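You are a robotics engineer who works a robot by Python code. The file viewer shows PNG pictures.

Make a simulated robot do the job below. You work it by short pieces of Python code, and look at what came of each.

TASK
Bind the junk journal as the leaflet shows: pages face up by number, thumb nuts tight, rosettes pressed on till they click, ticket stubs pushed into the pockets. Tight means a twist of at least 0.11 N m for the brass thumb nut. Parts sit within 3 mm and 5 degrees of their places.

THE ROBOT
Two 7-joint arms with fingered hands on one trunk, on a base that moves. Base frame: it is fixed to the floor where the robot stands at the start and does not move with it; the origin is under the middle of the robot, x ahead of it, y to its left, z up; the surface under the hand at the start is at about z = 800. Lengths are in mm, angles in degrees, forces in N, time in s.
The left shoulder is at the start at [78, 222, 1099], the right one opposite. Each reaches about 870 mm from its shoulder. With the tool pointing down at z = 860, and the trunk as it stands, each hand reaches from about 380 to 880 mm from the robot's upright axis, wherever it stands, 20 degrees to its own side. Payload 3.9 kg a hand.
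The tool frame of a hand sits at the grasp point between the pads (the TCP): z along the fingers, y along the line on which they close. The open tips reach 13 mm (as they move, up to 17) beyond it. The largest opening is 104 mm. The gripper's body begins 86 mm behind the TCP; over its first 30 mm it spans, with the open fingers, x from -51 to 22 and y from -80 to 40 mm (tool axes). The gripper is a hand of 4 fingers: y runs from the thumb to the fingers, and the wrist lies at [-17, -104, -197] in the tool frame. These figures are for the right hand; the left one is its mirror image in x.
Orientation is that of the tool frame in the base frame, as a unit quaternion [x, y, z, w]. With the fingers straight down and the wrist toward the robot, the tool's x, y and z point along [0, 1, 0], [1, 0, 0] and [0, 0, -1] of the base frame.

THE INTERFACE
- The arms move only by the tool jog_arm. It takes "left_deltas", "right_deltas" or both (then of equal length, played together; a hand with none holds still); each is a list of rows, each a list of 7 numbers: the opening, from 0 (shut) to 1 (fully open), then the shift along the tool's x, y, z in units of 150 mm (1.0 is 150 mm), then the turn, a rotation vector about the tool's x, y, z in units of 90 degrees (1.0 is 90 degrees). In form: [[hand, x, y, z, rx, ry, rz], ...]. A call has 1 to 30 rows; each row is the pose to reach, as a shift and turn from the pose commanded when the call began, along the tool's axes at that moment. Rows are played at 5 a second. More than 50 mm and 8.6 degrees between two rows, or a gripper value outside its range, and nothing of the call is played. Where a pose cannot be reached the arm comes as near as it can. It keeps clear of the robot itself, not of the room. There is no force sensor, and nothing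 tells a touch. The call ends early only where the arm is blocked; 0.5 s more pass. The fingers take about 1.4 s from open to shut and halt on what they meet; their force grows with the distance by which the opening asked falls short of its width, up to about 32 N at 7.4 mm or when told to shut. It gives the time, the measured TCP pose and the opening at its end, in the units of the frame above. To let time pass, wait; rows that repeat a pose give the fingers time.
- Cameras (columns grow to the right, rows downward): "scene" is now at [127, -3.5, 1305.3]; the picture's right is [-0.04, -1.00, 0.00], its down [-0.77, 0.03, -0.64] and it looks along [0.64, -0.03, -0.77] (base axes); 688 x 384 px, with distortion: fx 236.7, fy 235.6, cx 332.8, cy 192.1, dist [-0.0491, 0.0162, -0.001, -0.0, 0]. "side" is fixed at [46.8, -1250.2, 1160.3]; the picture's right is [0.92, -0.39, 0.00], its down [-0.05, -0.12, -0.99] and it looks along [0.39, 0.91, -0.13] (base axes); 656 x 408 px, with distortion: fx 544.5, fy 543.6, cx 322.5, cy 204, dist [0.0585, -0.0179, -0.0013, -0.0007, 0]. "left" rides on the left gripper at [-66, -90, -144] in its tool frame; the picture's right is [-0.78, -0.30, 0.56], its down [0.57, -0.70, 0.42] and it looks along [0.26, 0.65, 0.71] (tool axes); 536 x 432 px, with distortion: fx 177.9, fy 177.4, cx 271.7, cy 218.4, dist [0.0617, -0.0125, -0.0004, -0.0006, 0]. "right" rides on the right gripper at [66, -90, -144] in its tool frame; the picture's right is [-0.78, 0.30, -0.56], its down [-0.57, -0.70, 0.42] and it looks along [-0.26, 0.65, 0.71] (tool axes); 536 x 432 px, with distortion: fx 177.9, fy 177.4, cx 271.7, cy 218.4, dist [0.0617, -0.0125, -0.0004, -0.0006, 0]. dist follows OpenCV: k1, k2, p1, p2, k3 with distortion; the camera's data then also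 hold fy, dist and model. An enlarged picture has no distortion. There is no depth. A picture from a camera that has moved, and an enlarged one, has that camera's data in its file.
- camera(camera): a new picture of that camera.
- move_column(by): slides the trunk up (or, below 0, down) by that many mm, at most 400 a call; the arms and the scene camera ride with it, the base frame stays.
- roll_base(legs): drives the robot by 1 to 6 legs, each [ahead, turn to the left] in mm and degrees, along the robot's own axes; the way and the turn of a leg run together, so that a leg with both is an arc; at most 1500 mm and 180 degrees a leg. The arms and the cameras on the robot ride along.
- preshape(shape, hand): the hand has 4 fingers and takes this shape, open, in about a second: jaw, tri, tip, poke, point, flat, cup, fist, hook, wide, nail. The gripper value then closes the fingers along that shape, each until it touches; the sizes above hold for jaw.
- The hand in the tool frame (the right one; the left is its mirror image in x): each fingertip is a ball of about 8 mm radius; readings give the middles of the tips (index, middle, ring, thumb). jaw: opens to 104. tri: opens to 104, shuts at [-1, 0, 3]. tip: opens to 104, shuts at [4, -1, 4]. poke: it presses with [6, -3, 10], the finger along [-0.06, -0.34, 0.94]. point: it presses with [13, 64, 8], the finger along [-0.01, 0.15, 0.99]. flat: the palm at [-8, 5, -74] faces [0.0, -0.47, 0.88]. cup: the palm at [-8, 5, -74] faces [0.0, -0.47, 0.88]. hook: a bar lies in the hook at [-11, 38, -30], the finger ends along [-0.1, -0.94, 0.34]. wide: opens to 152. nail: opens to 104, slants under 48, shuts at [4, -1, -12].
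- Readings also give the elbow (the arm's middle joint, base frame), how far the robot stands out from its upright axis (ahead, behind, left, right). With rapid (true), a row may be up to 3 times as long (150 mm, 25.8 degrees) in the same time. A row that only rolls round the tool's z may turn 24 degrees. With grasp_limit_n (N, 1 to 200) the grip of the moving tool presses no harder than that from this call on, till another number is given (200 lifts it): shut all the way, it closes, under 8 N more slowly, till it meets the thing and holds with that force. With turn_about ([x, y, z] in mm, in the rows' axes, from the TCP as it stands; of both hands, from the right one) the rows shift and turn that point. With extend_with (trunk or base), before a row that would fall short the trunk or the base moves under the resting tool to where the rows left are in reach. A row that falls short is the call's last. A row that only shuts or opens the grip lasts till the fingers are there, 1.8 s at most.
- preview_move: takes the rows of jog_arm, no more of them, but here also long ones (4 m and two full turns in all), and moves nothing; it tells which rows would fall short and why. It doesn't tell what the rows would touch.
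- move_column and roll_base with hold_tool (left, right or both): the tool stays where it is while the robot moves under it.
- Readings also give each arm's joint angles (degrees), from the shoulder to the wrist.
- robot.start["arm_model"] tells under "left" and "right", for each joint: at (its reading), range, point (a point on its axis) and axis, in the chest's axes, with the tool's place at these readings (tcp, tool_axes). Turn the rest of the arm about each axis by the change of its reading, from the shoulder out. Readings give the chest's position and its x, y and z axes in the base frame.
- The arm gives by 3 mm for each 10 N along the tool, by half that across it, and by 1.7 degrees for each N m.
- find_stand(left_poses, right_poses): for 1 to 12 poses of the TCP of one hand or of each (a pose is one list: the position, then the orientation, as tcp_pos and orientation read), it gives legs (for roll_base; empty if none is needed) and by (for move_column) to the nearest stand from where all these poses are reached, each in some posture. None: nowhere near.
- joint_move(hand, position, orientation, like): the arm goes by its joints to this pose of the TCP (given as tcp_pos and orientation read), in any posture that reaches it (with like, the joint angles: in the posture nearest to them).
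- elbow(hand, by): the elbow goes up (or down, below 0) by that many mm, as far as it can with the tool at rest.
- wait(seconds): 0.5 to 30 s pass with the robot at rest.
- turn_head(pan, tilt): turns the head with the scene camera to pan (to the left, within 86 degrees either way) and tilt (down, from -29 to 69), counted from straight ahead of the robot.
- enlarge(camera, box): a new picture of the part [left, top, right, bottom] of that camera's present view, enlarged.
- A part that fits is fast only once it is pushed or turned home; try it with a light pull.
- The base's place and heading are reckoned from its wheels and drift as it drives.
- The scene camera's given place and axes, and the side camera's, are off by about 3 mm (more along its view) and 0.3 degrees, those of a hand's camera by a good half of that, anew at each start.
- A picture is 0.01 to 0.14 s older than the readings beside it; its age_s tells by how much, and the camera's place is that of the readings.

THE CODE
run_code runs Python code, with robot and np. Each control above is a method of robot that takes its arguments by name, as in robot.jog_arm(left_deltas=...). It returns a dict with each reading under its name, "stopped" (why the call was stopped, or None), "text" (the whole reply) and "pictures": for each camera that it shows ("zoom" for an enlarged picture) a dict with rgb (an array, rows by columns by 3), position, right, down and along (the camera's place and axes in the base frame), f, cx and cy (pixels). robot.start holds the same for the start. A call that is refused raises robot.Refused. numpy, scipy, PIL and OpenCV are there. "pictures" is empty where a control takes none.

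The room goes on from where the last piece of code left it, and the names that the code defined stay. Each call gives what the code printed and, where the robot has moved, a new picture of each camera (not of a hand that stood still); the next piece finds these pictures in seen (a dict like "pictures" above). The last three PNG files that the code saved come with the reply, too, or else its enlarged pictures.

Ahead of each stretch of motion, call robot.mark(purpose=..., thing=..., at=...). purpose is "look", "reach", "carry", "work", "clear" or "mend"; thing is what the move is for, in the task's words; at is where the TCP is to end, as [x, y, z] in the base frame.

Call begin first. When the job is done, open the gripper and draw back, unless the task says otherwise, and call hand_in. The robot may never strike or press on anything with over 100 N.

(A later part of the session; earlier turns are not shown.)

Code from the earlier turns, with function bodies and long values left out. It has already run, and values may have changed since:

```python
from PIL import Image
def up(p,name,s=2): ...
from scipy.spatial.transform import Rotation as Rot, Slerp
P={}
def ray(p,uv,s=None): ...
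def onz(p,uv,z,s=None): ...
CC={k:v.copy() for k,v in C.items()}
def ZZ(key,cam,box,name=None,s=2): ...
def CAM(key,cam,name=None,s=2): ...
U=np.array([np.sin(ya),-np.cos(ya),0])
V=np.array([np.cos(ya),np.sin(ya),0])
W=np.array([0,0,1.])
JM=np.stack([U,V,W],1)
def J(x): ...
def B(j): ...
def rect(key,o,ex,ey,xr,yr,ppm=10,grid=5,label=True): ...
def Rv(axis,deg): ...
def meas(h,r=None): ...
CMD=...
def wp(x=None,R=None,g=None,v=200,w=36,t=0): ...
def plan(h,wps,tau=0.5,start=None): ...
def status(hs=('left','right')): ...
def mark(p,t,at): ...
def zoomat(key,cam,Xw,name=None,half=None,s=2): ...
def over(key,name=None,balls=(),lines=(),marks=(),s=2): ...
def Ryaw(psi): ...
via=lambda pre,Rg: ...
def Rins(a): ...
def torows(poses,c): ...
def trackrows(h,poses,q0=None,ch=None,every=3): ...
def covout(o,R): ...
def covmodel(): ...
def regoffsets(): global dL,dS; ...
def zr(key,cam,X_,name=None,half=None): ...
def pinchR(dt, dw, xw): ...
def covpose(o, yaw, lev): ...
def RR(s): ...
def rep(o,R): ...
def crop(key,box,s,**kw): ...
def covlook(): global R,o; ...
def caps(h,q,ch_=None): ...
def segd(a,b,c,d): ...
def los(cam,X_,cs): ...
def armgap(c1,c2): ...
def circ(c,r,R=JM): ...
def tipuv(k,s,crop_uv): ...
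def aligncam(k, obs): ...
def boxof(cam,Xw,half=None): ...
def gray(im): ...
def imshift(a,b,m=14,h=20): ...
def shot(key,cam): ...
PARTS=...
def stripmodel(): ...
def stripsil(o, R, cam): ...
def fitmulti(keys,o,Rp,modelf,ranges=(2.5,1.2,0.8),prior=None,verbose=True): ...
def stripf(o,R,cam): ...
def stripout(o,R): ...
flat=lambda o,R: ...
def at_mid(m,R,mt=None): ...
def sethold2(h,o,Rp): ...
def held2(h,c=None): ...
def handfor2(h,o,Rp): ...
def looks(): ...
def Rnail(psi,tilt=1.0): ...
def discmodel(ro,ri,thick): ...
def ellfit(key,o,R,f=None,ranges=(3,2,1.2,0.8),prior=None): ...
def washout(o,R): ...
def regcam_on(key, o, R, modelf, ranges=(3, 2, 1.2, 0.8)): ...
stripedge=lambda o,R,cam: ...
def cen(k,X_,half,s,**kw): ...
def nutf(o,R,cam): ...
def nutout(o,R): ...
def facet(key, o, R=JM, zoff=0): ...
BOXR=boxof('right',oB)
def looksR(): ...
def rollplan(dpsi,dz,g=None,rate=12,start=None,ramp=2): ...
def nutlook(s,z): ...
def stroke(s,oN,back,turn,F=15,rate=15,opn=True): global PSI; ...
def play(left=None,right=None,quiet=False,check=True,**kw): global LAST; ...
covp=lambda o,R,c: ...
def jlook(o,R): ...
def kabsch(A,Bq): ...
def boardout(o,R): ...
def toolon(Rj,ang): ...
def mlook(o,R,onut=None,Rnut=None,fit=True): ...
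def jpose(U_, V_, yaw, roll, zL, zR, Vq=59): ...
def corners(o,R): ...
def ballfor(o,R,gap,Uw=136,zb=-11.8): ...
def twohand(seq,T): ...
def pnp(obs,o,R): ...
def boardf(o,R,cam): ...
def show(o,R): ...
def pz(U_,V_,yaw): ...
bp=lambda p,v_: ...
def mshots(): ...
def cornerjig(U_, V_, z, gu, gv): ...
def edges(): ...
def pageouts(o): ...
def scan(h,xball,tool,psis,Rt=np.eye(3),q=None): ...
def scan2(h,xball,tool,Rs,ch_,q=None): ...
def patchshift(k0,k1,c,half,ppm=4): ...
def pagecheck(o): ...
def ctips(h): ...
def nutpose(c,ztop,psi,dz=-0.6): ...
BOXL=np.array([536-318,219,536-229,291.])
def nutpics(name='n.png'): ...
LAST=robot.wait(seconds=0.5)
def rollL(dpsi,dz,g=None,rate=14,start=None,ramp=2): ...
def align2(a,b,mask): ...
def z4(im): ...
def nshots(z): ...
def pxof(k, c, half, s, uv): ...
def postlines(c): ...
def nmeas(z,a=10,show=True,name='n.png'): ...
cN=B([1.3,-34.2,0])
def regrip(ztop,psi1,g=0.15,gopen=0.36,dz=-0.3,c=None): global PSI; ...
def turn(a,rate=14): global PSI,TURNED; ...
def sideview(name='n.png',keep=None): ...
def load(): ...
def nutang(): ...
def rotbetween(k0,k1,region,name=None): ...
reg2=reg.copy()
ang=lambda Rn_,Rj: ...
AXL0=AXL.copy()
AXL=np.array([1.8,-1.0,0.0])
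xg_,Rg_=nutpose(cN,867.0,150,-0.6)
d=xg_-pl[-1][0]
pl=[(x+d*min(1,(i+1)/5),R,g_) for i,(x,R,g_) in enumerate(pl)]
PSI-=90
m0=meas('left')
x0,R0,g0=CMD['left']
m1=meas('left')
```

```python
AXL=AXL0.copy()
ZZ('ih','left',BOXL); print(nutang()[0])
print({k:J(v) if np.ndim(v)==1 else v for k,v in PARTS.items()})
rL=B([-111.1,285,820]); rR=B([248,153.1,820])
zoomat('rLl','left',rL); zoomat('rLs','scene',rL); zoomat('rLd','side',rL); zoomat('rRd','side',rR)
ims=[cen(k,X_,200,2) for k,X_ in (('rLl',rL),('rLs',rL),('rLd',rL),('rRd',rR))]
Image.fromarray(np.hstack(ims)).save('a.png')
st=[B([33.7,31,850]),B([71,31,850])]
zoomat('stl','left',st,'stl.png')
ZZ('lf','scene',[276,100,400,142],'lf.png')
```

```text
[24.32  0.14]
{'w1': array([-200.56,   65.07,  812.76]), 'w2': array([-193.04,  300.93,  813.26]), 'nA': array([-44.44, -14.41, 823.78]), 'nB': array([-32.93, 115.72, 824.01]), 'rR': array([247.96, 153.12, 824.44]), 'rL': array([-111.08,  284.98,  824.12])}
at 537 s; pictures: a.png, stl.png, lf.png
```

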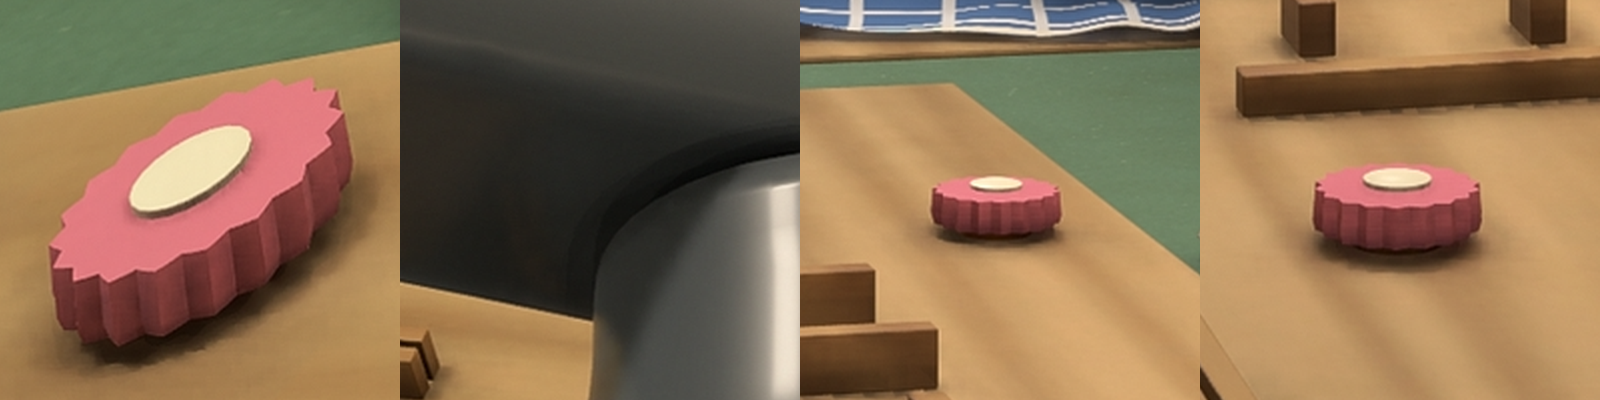

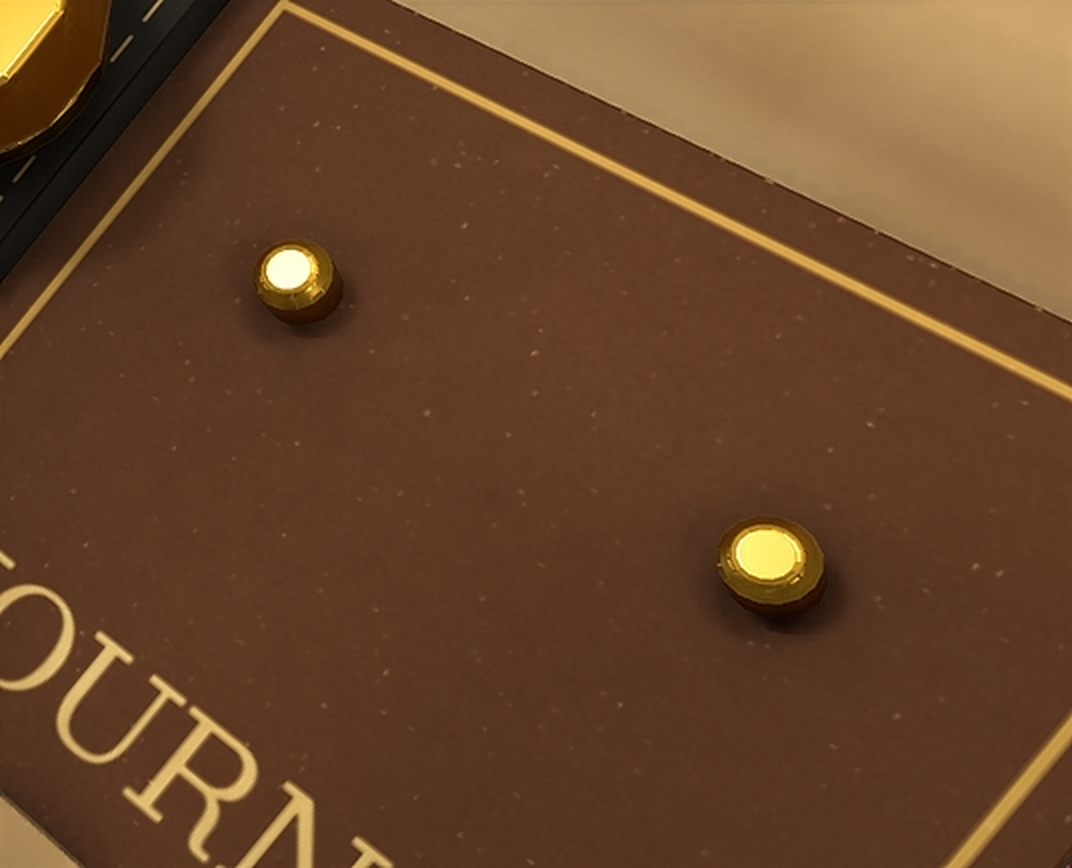

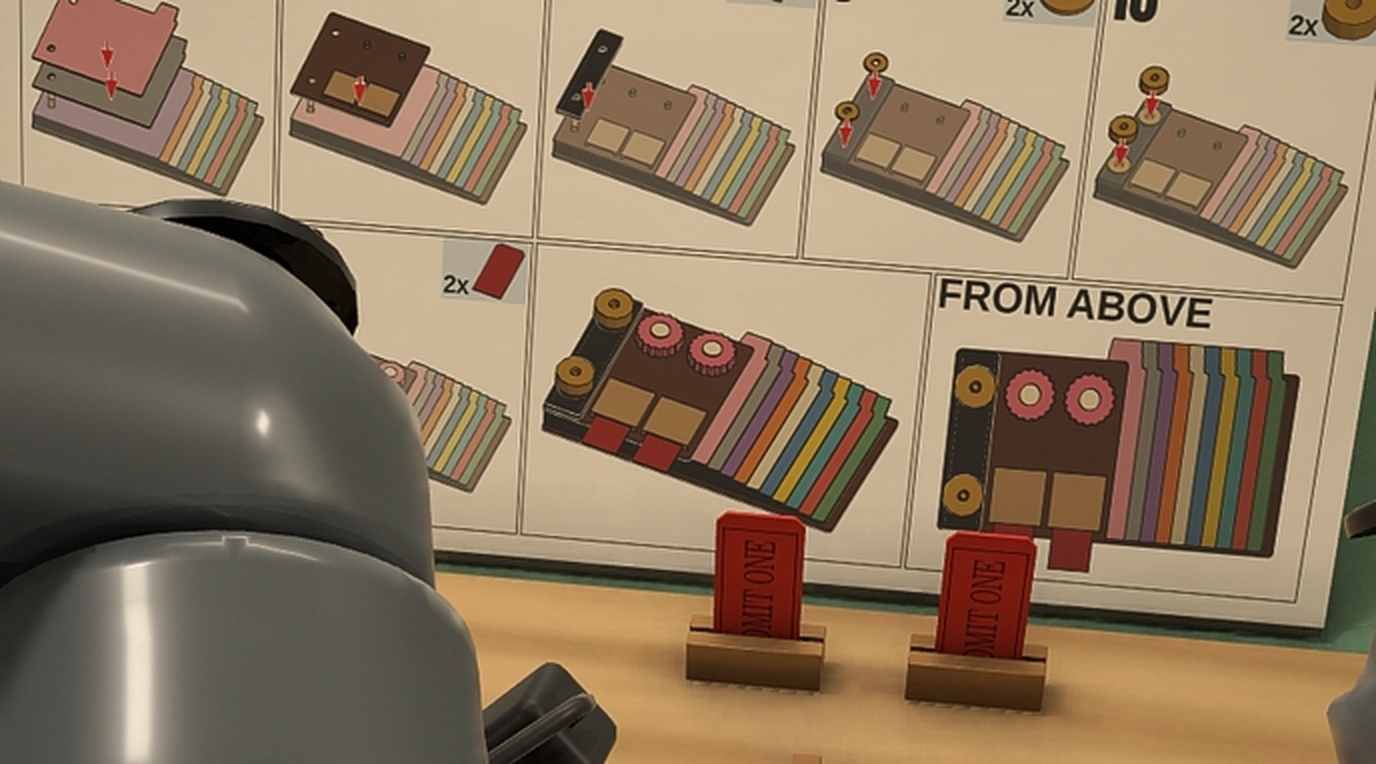

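```python
ZZ('lf','scene',[270,100,384,164]); ZZ('lf2','scene',[300,90,414,154])
a=Image.fromarray(P['lf2']['rgb']); print(a.size)
c1=a.crop((80,120,170,210)).resize((540,540),Image.BICUBIC)
c2=a.crop((140,210,270,330)).resize((585,540),Image.BICUBIC)
c3=a.crop((380,270,490,380)).resize((540,540),Image.BICUBIC)
Image.fromarray(np.hstack([np.array(c) for c in (c1,c2,c3)])).save('a.png')
a.resize((1376,768),Image.LANCZOS).save('b.png')
import os; print(sorted(os.listdir('.'))[:200])
```

```text
(688, 382)
['.link', '.mark', '.new', '.shown', 'a.png', 'b.png', 'c.png', 'd.png', 'd0.png', 'e.png', 'g.png', 'h.png', 'ih.png', 'l.png', 'l0.png', 'ld.png', 'lf.png', 'm.png', 'n.png', 'n0.png', 'n1.png', 'now.json', 'pics', 'printed.txt', 'r.png', 's.png', 's0.png', 's2.png', 'stl.png']
at 537 s; pictures: a.png, b.png
```

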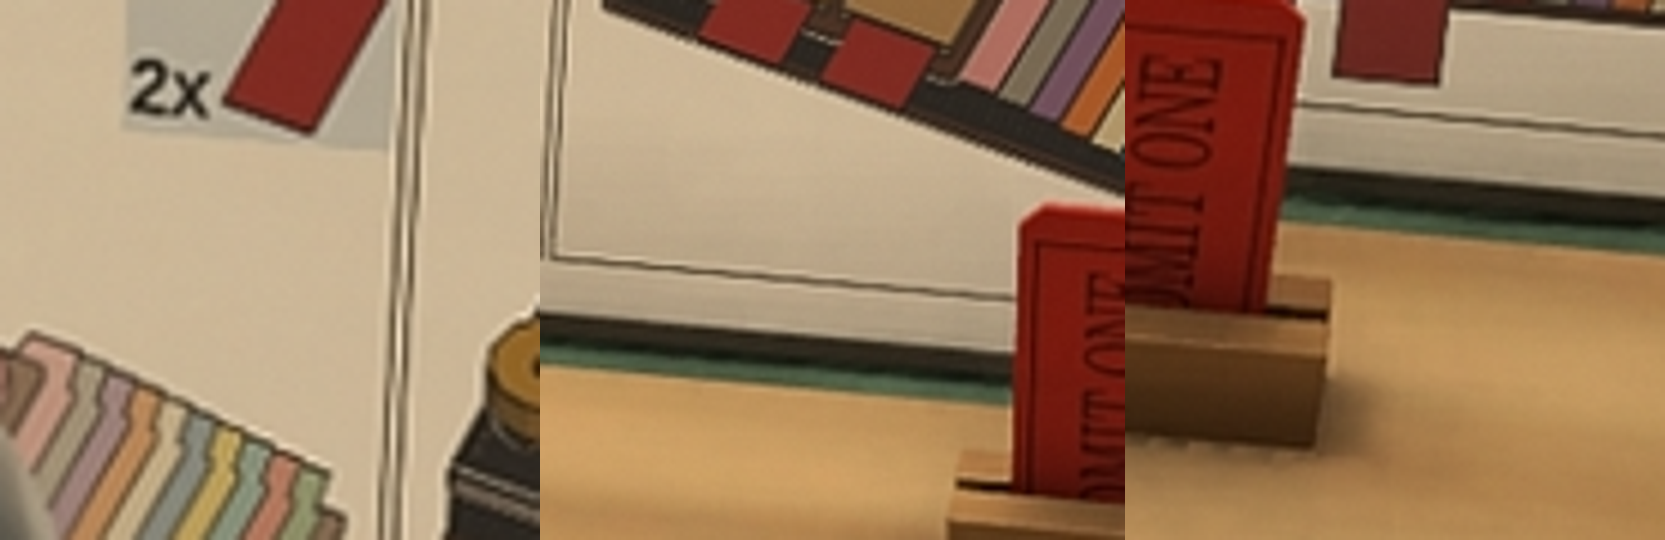

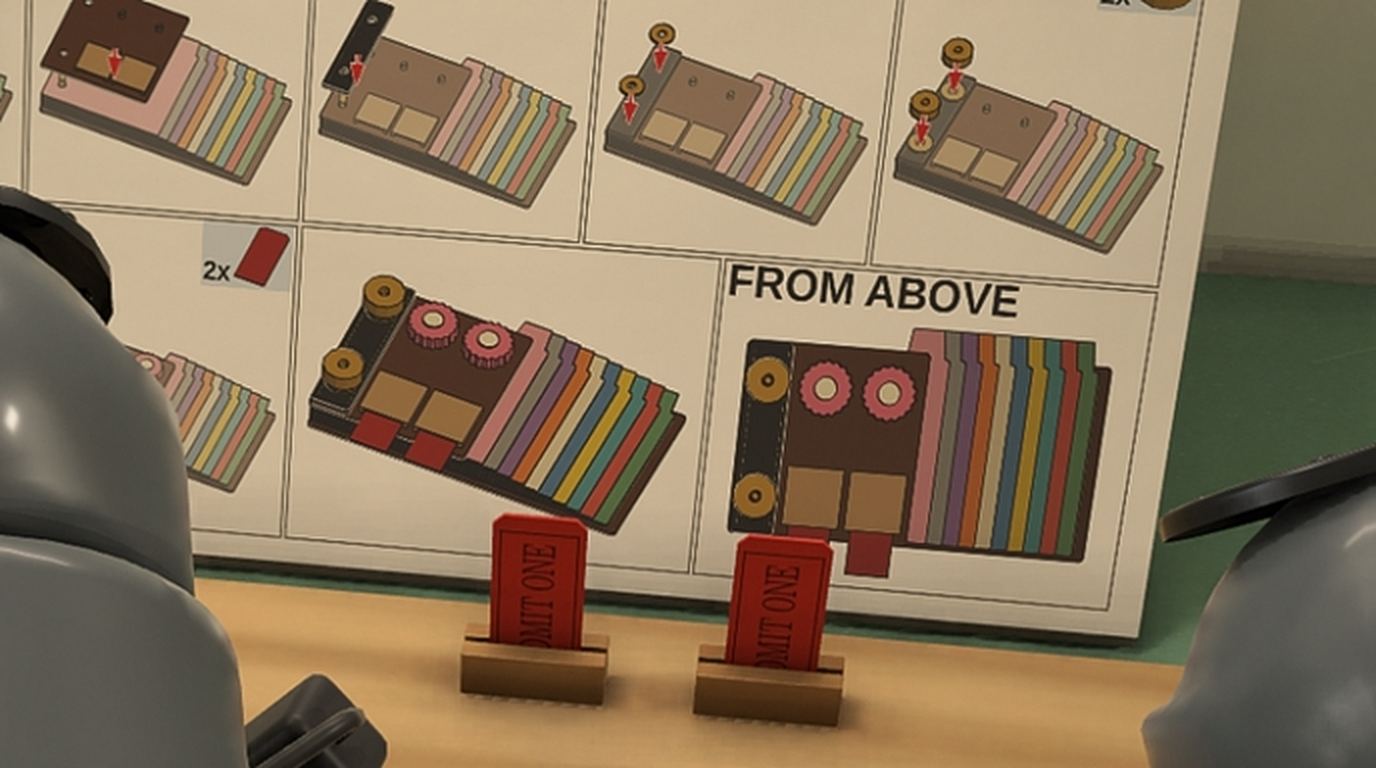

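```python
def siderect(k,Xj,xr,zr_,ppm=16,grid=2):
    c=B([Xj[0],Xj[1],0]); d=c-P[k]['position']; d[2]=0; d/=np.linalg.norm(d)
    return rect(k,c,np.cross(d,W),W,xr,zr_,ppm=ppm,grid=grid)
a=siderect('rRd',(248,153.1),(-20,20),(804,832)); b=siderect('rLd',(-111.1,285),(-20,20),(804,832))
Image.fromarray(np.hstack([a,b])).save('a.png')
c=rect('rLl',B([-111.1,285,823]),U,V,(-22,22),(-22,22),ppm=14,grid=4)
Image.fromarray(c).save('b.png')
print(P['rRd']['position'],J(P['rRd']['position']))
print(CC)
```

```text
[   45.34 -1250.37  1159.79] [1412.59 -110.08 1159.79]
{'scene': array([-0.17,  0.66, -3.75,  0.15, -0.13, -0.01]), 'side': array([-1.27,  0.6 , -0.65, -0.28,  0.06, -0.07]), 'left': array([ 0.06, -1.78, -2.81, -0.04, -0.05, -0.12]), 'right': array([-1.26, -0.44,  3.64,  0.07,  0.03, -0.01])}
at 537 s; pictures: a.png, b.png
```

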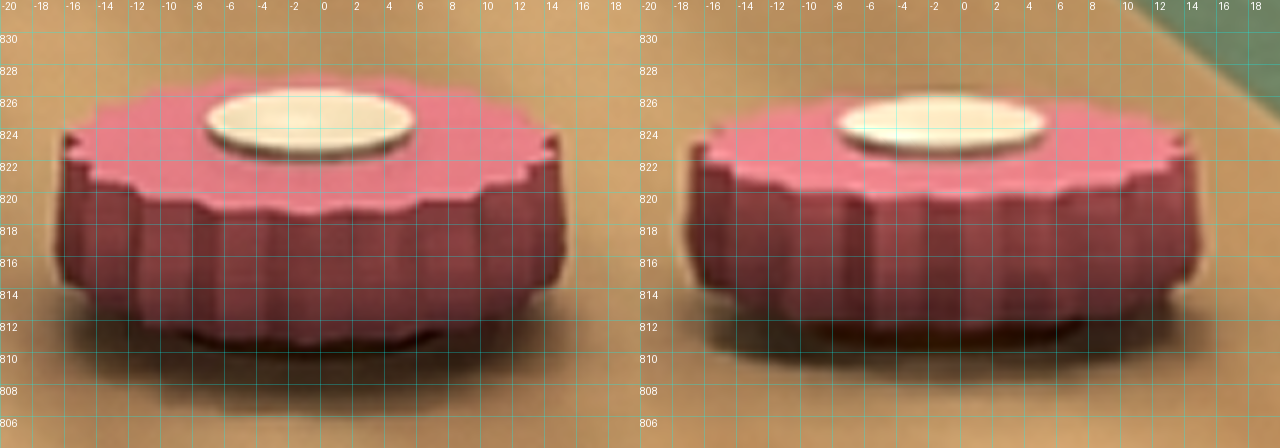

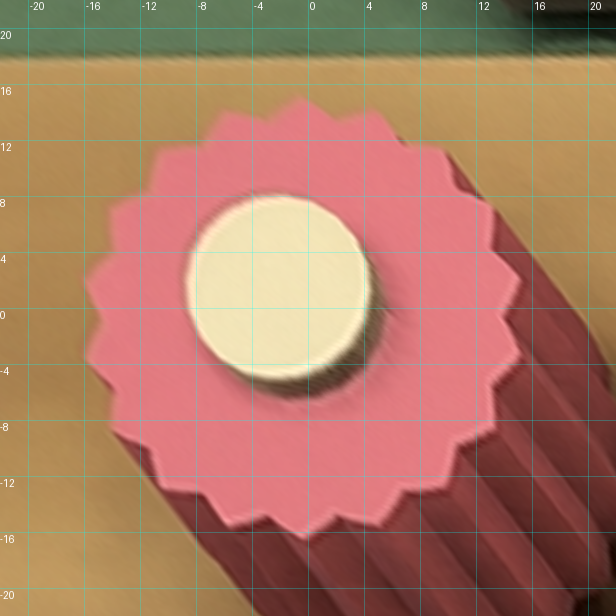

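```python
ch=np.array(LAST['chest position'])
ROS={'L':B([-111.4,284.2,823.2]),'R':B([248,152.5,823.2])}
for nm,X_ in (('rosR',ROS['R']),('studR',B([72,32,860]))):
    print(nm,scan2('right',X_,np.zeros(3),[(p,Ryaw(p)) for p in (20,10,0,-10,-20,-30,-40,-50)],ch))
for nm,X_ in (('rosL',ROS['L']),('studL',B([35,32,860]))):
    print(nm,scan2('left',X_,np.zeros(3),[(p,Ryaw(p)) for p in (50,40,30,20,10,0,-10,-20)],ch))
ZZ('lfD','side',[340,145,500,305-60.5],None); 
zoomat('lfD','side',[B([-90,342,800]),B([300,342,800]),B([300,480,1040])],'a.png')
```

```text
rosR 20:31/30 10:41/41 0:40/50 -10:40/58 -20:41/65 -30:43/71 -40:38/76 -50:34/80
studR 20:35/50 10:36/59 0:38/66 -10:40/71 -20:39/75 -30:35/79 -40:32/82 -50:29/85
rosL 50:15/67 40:27/62 30:34/56 20:38/51 10:31/46 0:15/43 -10:X/42 -20:X/46
studL 50:29/85 40:33/81 30:32/77 20:29/73 10:27/68 0:25/63 -10:25/56 -20:26/49
at 537 s; pictures: a.png
```

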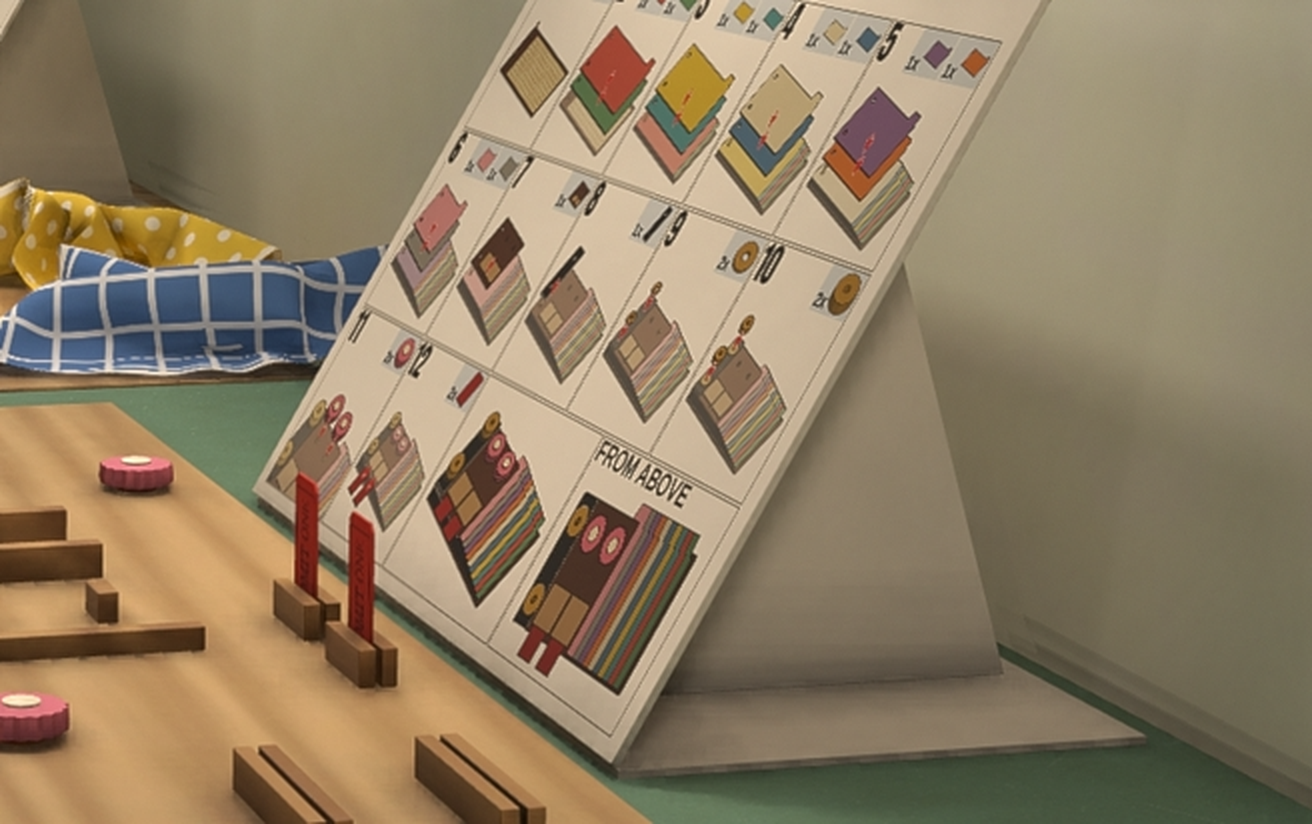

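```python
l1=onz(P['lfD'],(253,492),806,2); l2=onz(P['lfD'],(611,765),806,2); print(J(l1),J(l2))
print(J(onz(P['s0'],(553,279),806,2)),J(onz(P['s0'],(793,289),806,2)))
P['lfD']['s']=2
# right edge of the leaflet, on the plane U = that of the bottom right corner
o,d=ray(P['lfD'],(1041,0),2); u2=J(l2)[0]; t=(u2-J(o)[0])/(d@U); print(J(o+d*t))
o,d=ray(P['lfD'],(528,0),2); u1=J(l1)[0]; t=(u1-J(o)[0])/(d@U); print(J(o+d*t))
```

```text
[-118.63  338.49  806.  ] [300.48 338.37 806.  ]
[-105.77  301.43  806.  ] [302.67 332.98 806.  ]
[ 300.48  481.01 1054.24]
[-118.63  460.43 1018.72]
at 537 s; pictures: none, as the robot has not moved
```

```python
AX=np.array([-1.8,0.,0.])
def rpose(h,c,z,psi):
    R=Ryaw(psi); return np.array([c[0],c[1],z])-R@(AXL if h=='left' else AX),R
xl,Rl=rpose('left',ROS['L'],860,25); xr,Rr=rpose('right',ROS['R'],862,-12)
mark('reach','rosettes',xl-W*35.5)
x0=CMD['left'][0]; x1=CMD['right'][0]
pl=plan('left',[wp(x0+W*42,v=110),wp(xl+W*25,Rl,0.56,v=230),wp(xl,v=120)])
pr=plan('right',[wp(x1+W*35,v=110),wp(xr,Rr,v=160)])
play(left=pl,right=pr)
LAST=robot.preshape(shape='tri',hand='right'); CMD['right'][2]=1.0; status(); print(LAST['right_fingertips'])
zoomat('aL','left',ROS['L']); zoomat('aR','right',ROS['R']); zoomat('sL','scene',ROS['L']); zoomat('sR','scene',ROS['R'])
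Image.fromarray(np.hstack([rect(k,ROS[k[1]]+W*1.3,U,V,(-20,20),(-20,20),ppm=10,grid=4) for k in ('aL','sL','aR','sR')])).save('a.png')
```

```text
left J [-109.23  284.81  861.1 ] err [ 0.71 -0.45  1.1 ] rot [-0.11  0.04  0.  ] gap 58.7 q [  91.   36.  -97.   41. -100.   56. -123.]
right J [248.62 152.93 863.4 ] err [2.42 0.39 1.4 ] rot [ 0.48  0.04 -0.25] gap 0.0 q [ 116.   61. -123.  104. -108.   48.  -92.]
t 539.7 chest [-59.2, 0.6, 1099.6] stopped None
left J [-109.42  284.77  861.1 ] err [ 0.52 -0.48  1.1 ] rot [-0.15 -0.06  0.16] gap 58.7 q [  91.   36.  -97.   42. -100.   56. -123.]
right J [248.43 152.89 863.4 ] err [2.23 0.35 1.4 ] rot [ 0.48  0.04 -0.18] gap 94.7 q [ 116.   61. -123.  104. -108.   48.  -92.]
t 540.6 chest [-59.1, 0.8, 1099.6] stopped None
[[11.5, 54.7, 3.5], [-11.6, 56.0, 2.9], [-29.9, -7.3, -54.1], [-0.1, -56.8, 2.2]]
at 541 s; pictures: scene, right, left, side, a.png
```

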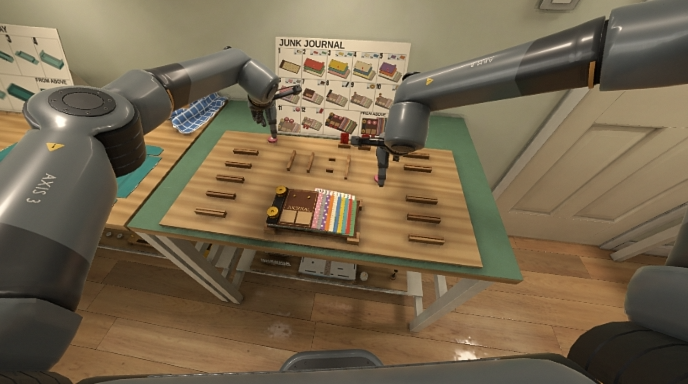

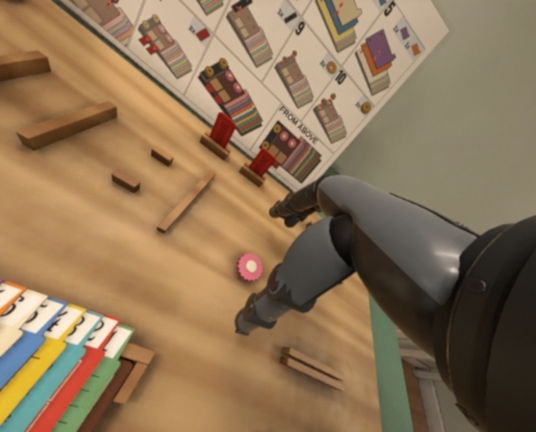

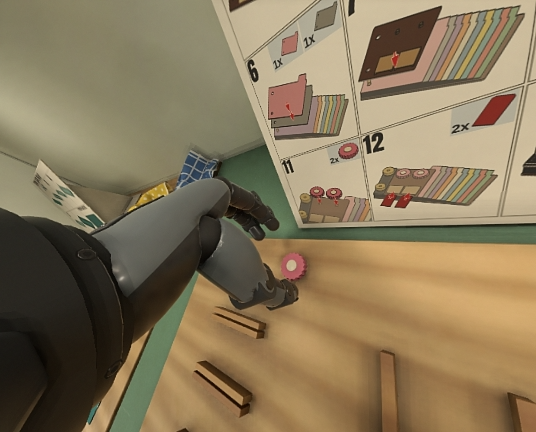

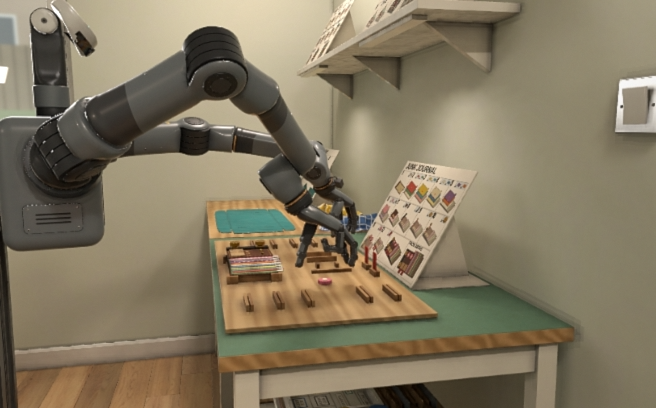

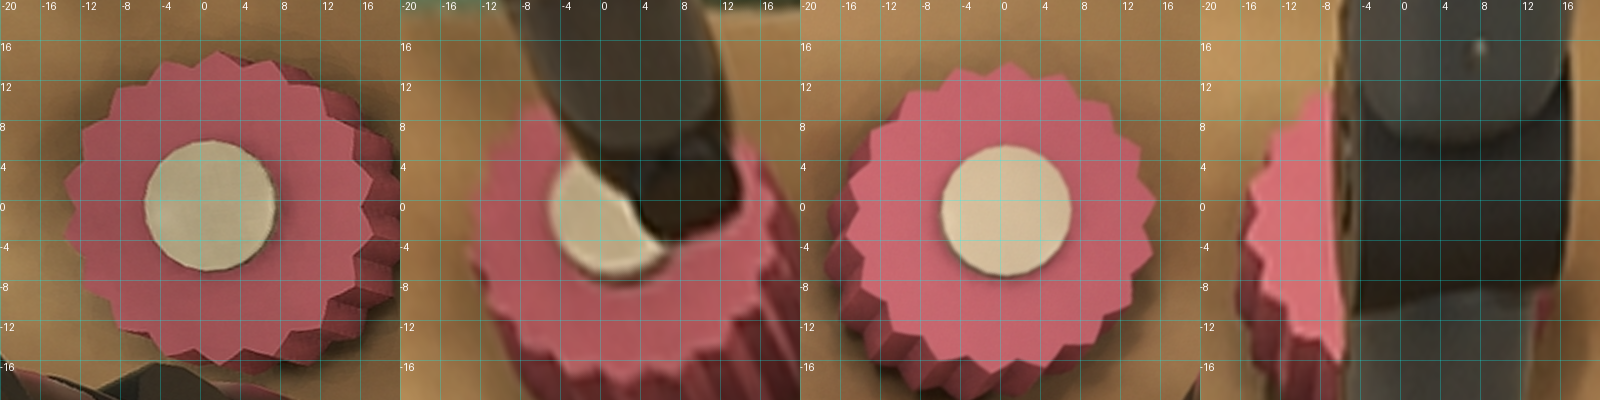

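```python
ZZ('lf12','left',[366,88,526,217],'b.png')
zr('mS','scene',[B([-30,-70,825]),B([-30,70,860]),B([215,70,840]),B([215,-70,825])])
zoomat('mD','side',[B([-20,-65,825]),B([0,70,875]),B([200,70,825]),B([200,-65,825])])
zoomat('cS','scene',[B([-14,-60,848]),B([-14,60,860]),B([95,60,848]),B([95,-60,848])])
oc,Rc_=fitmulti(['cS'],B([2,-1,847.8]),JM@Rv([0,0,1],1.3),covp,prior=lambda o,R: np.r_[R[:2,2]*300,(J(o)[2]-847.8)*10]); rep_=lambda o,R: print(J(o),np.degrees(Rot.from_matrix(JM.T@R).as_rotvec())); rep_(oc,Rc_)
st=[oc+Rc_@np.array([u,31,3.8]) for u in (33.7,71)]; print([J(s) for s in st])
a=over('cS',None,lines=covout(oc,Rc_)[:1],marks=st); b=over('mD',None,marks=st)
Image.fromarray(np.vstack([a[:,:1312],b])).save('a.png')
```

```text
fit [('cS', 102, 0.1)]
[  0.66  -0.7  847.8 ] [-0.02 -0.01  0.74]
[array([ 33.95,  30.73, 851.59]), array([ 71.25,  31.21, 851.59])]
at 541 s; pictures: b.png, a.png
```

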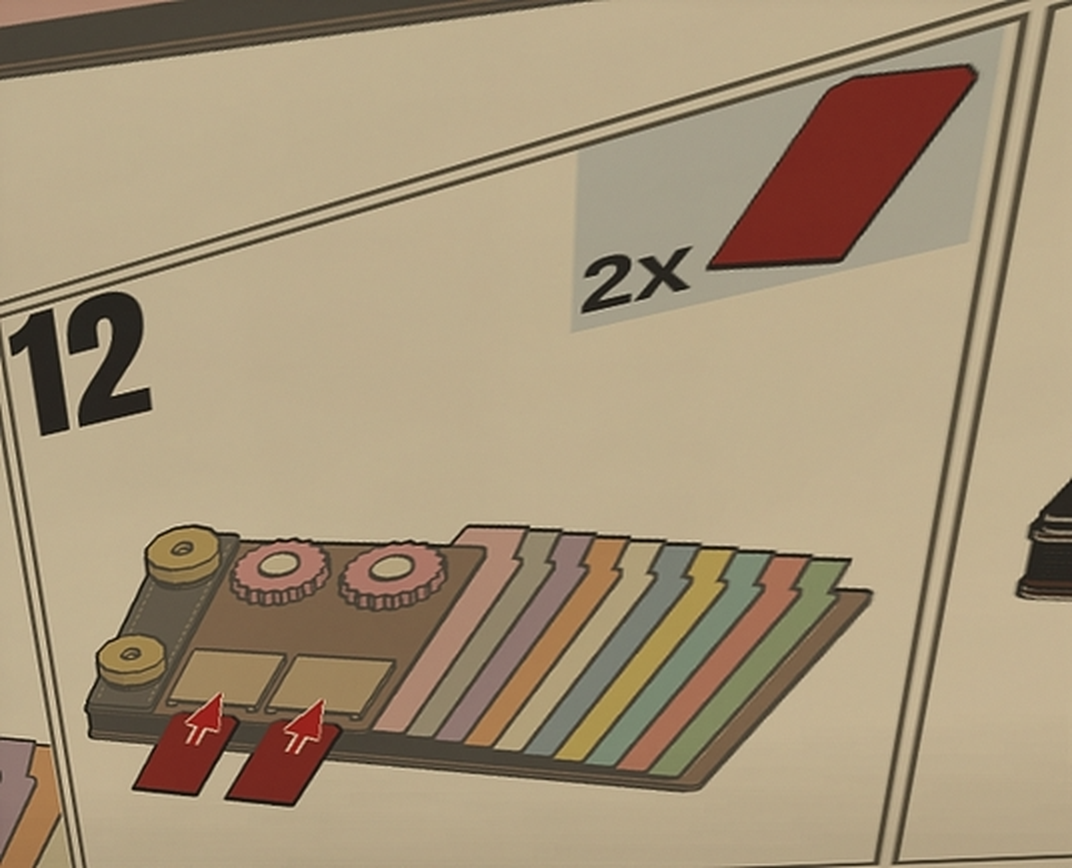

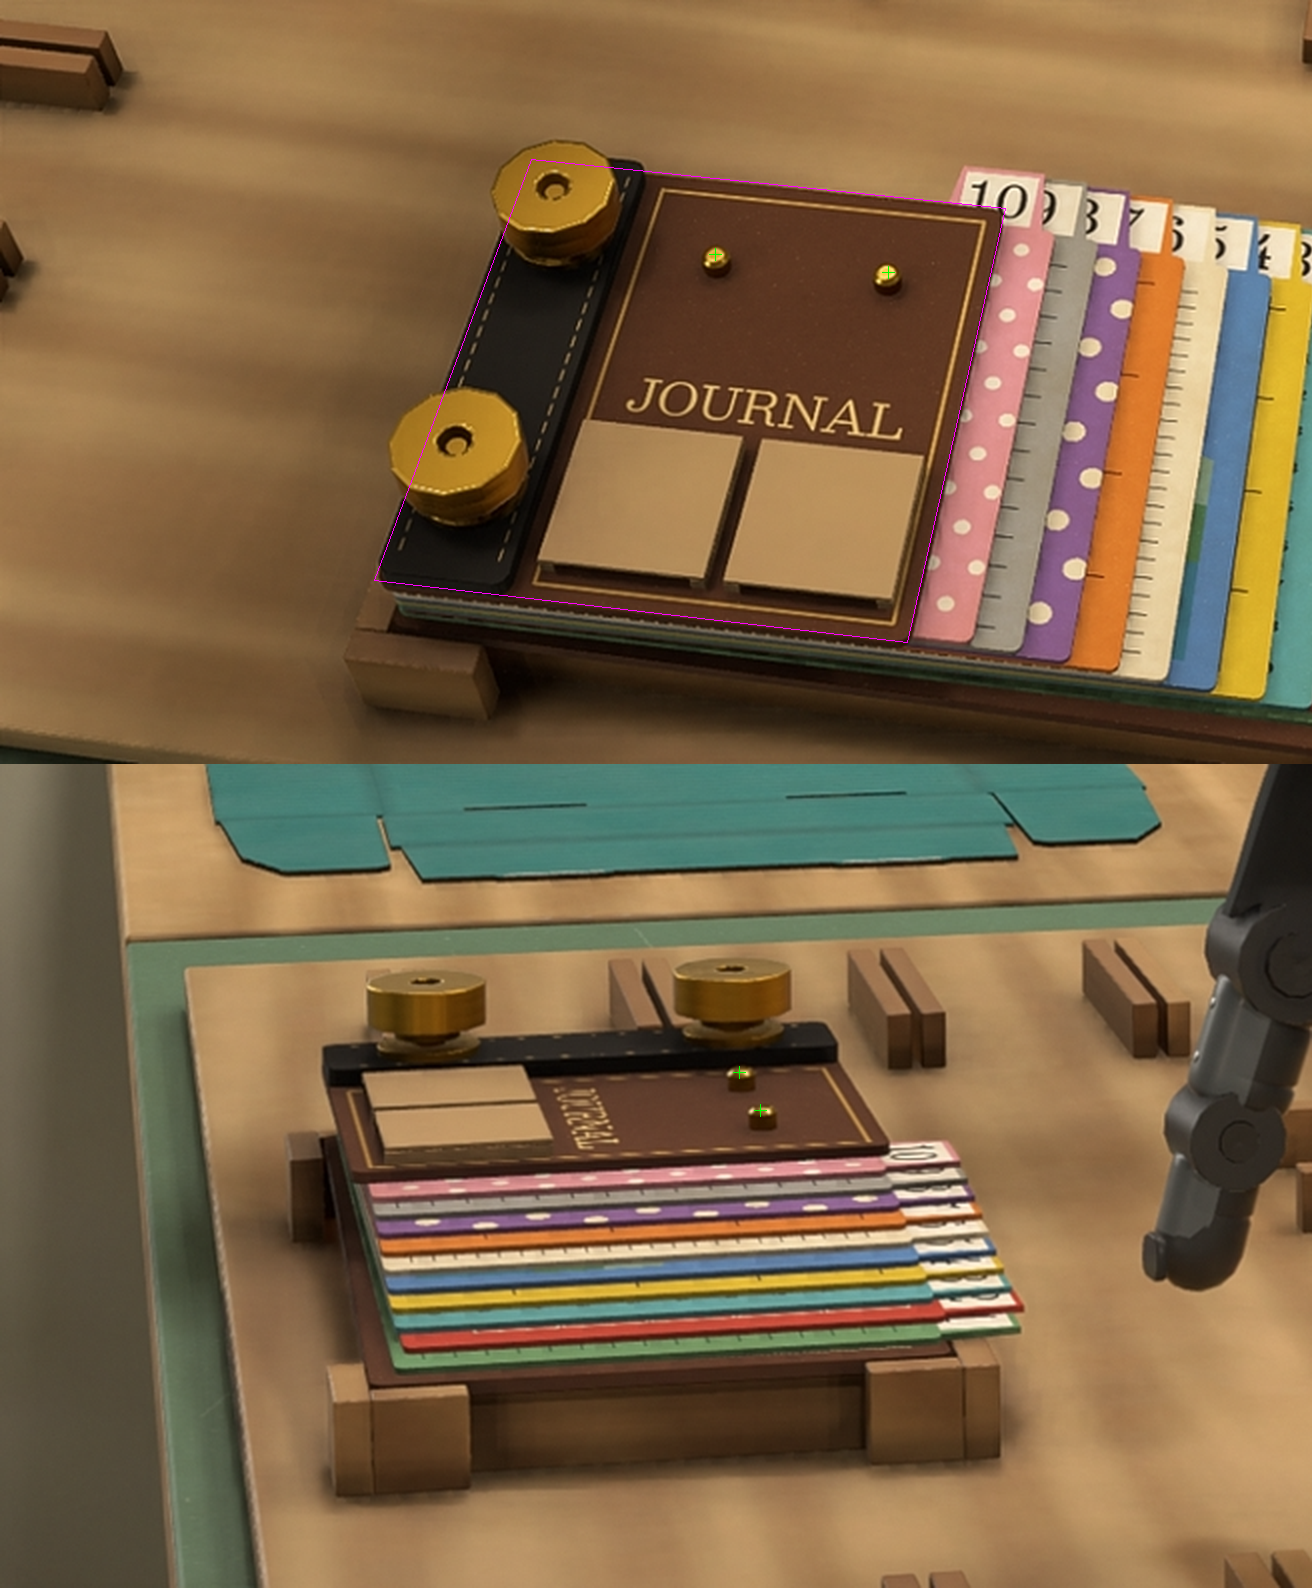

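```python
SB=[B([110,286,811]),B([110,286,870]),B([215,286,811]),B([215,286,870])]
zoomat('tR','right',SB); zoomat('tS','scene',SB); zoomat('tD','side',SB); zoomat('tL','left',SB)
ims=[rect(k,B([0,285.5,0]),U,W,(105,220),(805,875),ppm=7,grid=5) for k in ('tR','tS','tD','tL')]
Image.fromarray(np.vstack([np.hstack(ims[:2]),np.hstack(ims[2:])])).save('a.png')
up(P['tR'],'b.png',2)
```

```text
at 541 s; pictures: a.png, b.png
```

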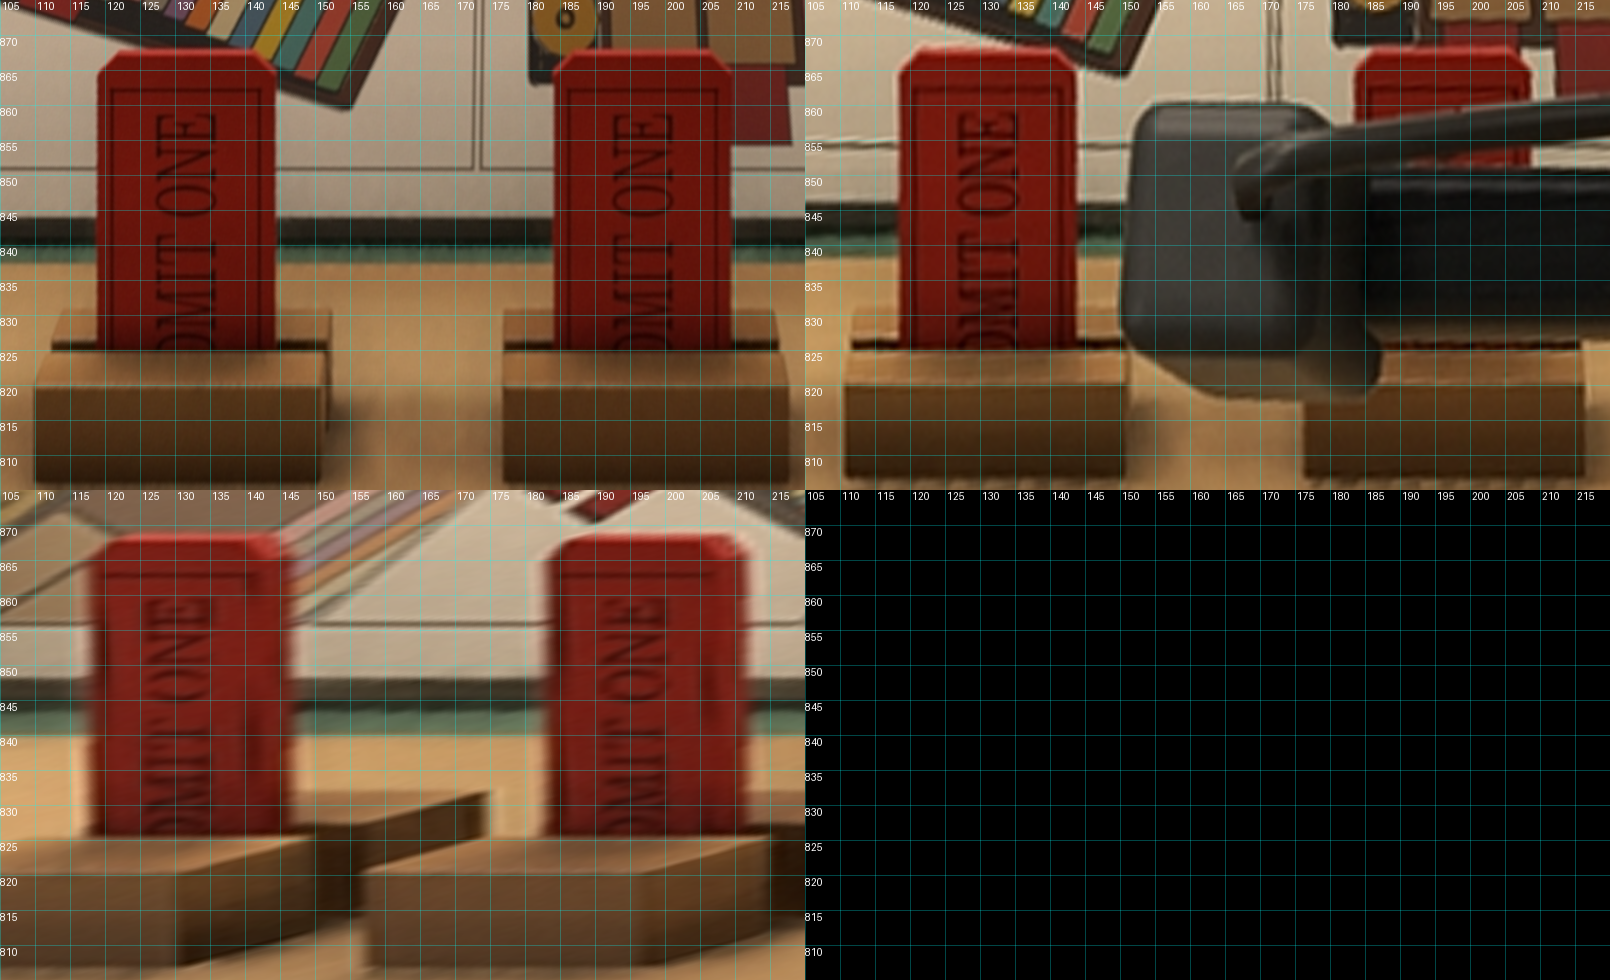

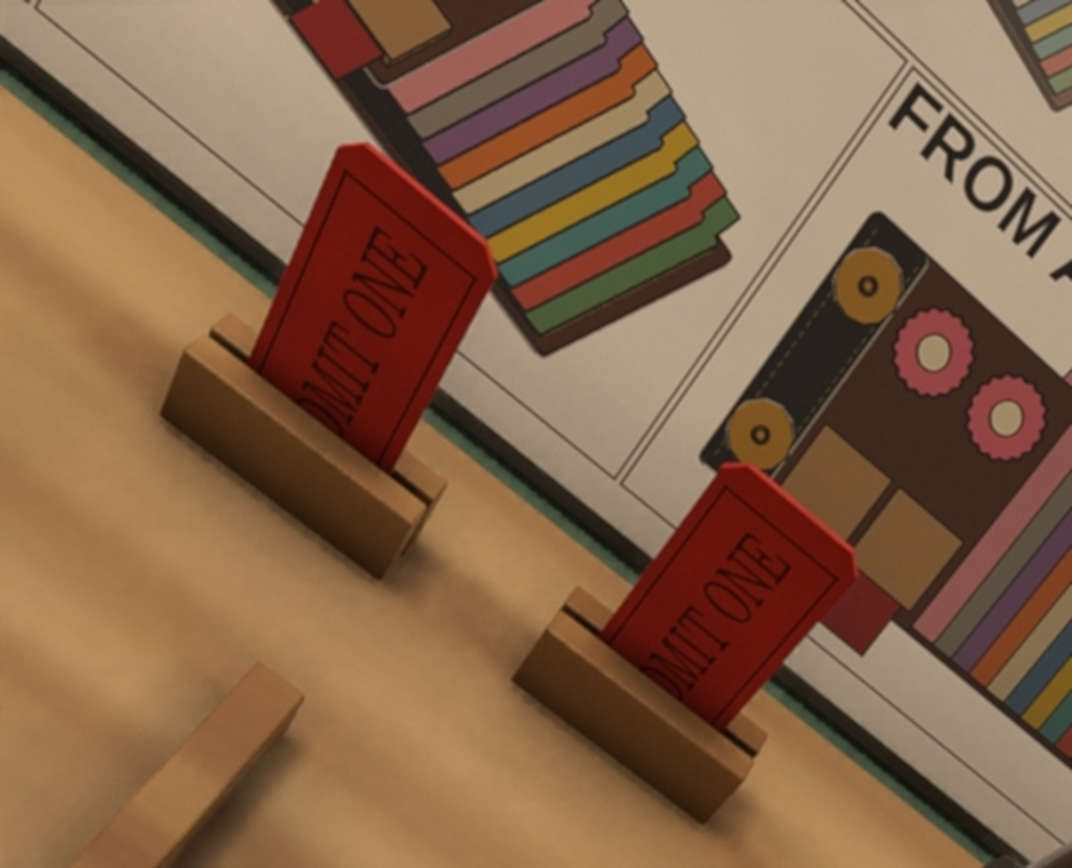

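```python
xl,Rl=rpose('left',ROS['L']+U*0.5-V*0.2,824.0,25); xr,Rr=rpose('right',ROS['R']-U*0.8-V*0.5,824.0,-12)
mark('reach','rosettes',xl)
pl=plan('left',[wp(xl+W*12,g=0.45,v=60),wp(xl,v=40)],tau=0.4); pr=plan('right',[wp(xr+W*12,g=0.45,v=60),wp(xr,v=40)],tau=0.4)
play(left=pl,right=pr)
zoomat('sR','side',ROS['R'],half=30); zoomat('sL','side',ROS['L'],half=30)
ZZ('ihL','left',BOXL); ZZ('ihR','right',BOXR)
print(LAST['left_fingertips'],LAST['right_fingertips'])
Image.fromarray(np.hstack([siderect('sL',J(ROS['L']),(-45,45),(800,850),ppm=8,grid=5),siderect('sR',J(ROS['R']),(-45,45),(800,850),ppm=8,grid=5)])).save('a.png')
Image.fromarray(np.hstack([P['ihL']['rgb'][:430],P['ihR']['rgb'][:430]])).save('b.png')
```

```text
left J [-108.41  284.25  824.7 ] err [ 1.03 -0.8   0.7 ] rot [-0.15 -0.06  0.16] gap 46.9 q [  88.   34.  -97.   39. -101.   54. -122.]
right J [246.52 152.22 826.1 ] err [1.12 0.18 2.1 ] rot [ 0.48  0.04 -0.18] gap 45.9 q [ 112.   57. -124.  103. -113.   46.  -87.]
t 543.1 chest [-59.3, -1.1, 1097.4] stopped None
[[-9.5, 31.9, 4.7], [10.8, 32.4, 4.0], [29.5, -6.6, -53.5], [0.1, -31.8, 3.4]] [[9.4, 31.0, 4.0], [-11.4, 29.6, 3.7], [-29.9, -7.3, -54.1], [-0.4, -30.1, 2.9]]
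at 543 s; pictures: scene, right, left, side, a.png, b.png
```

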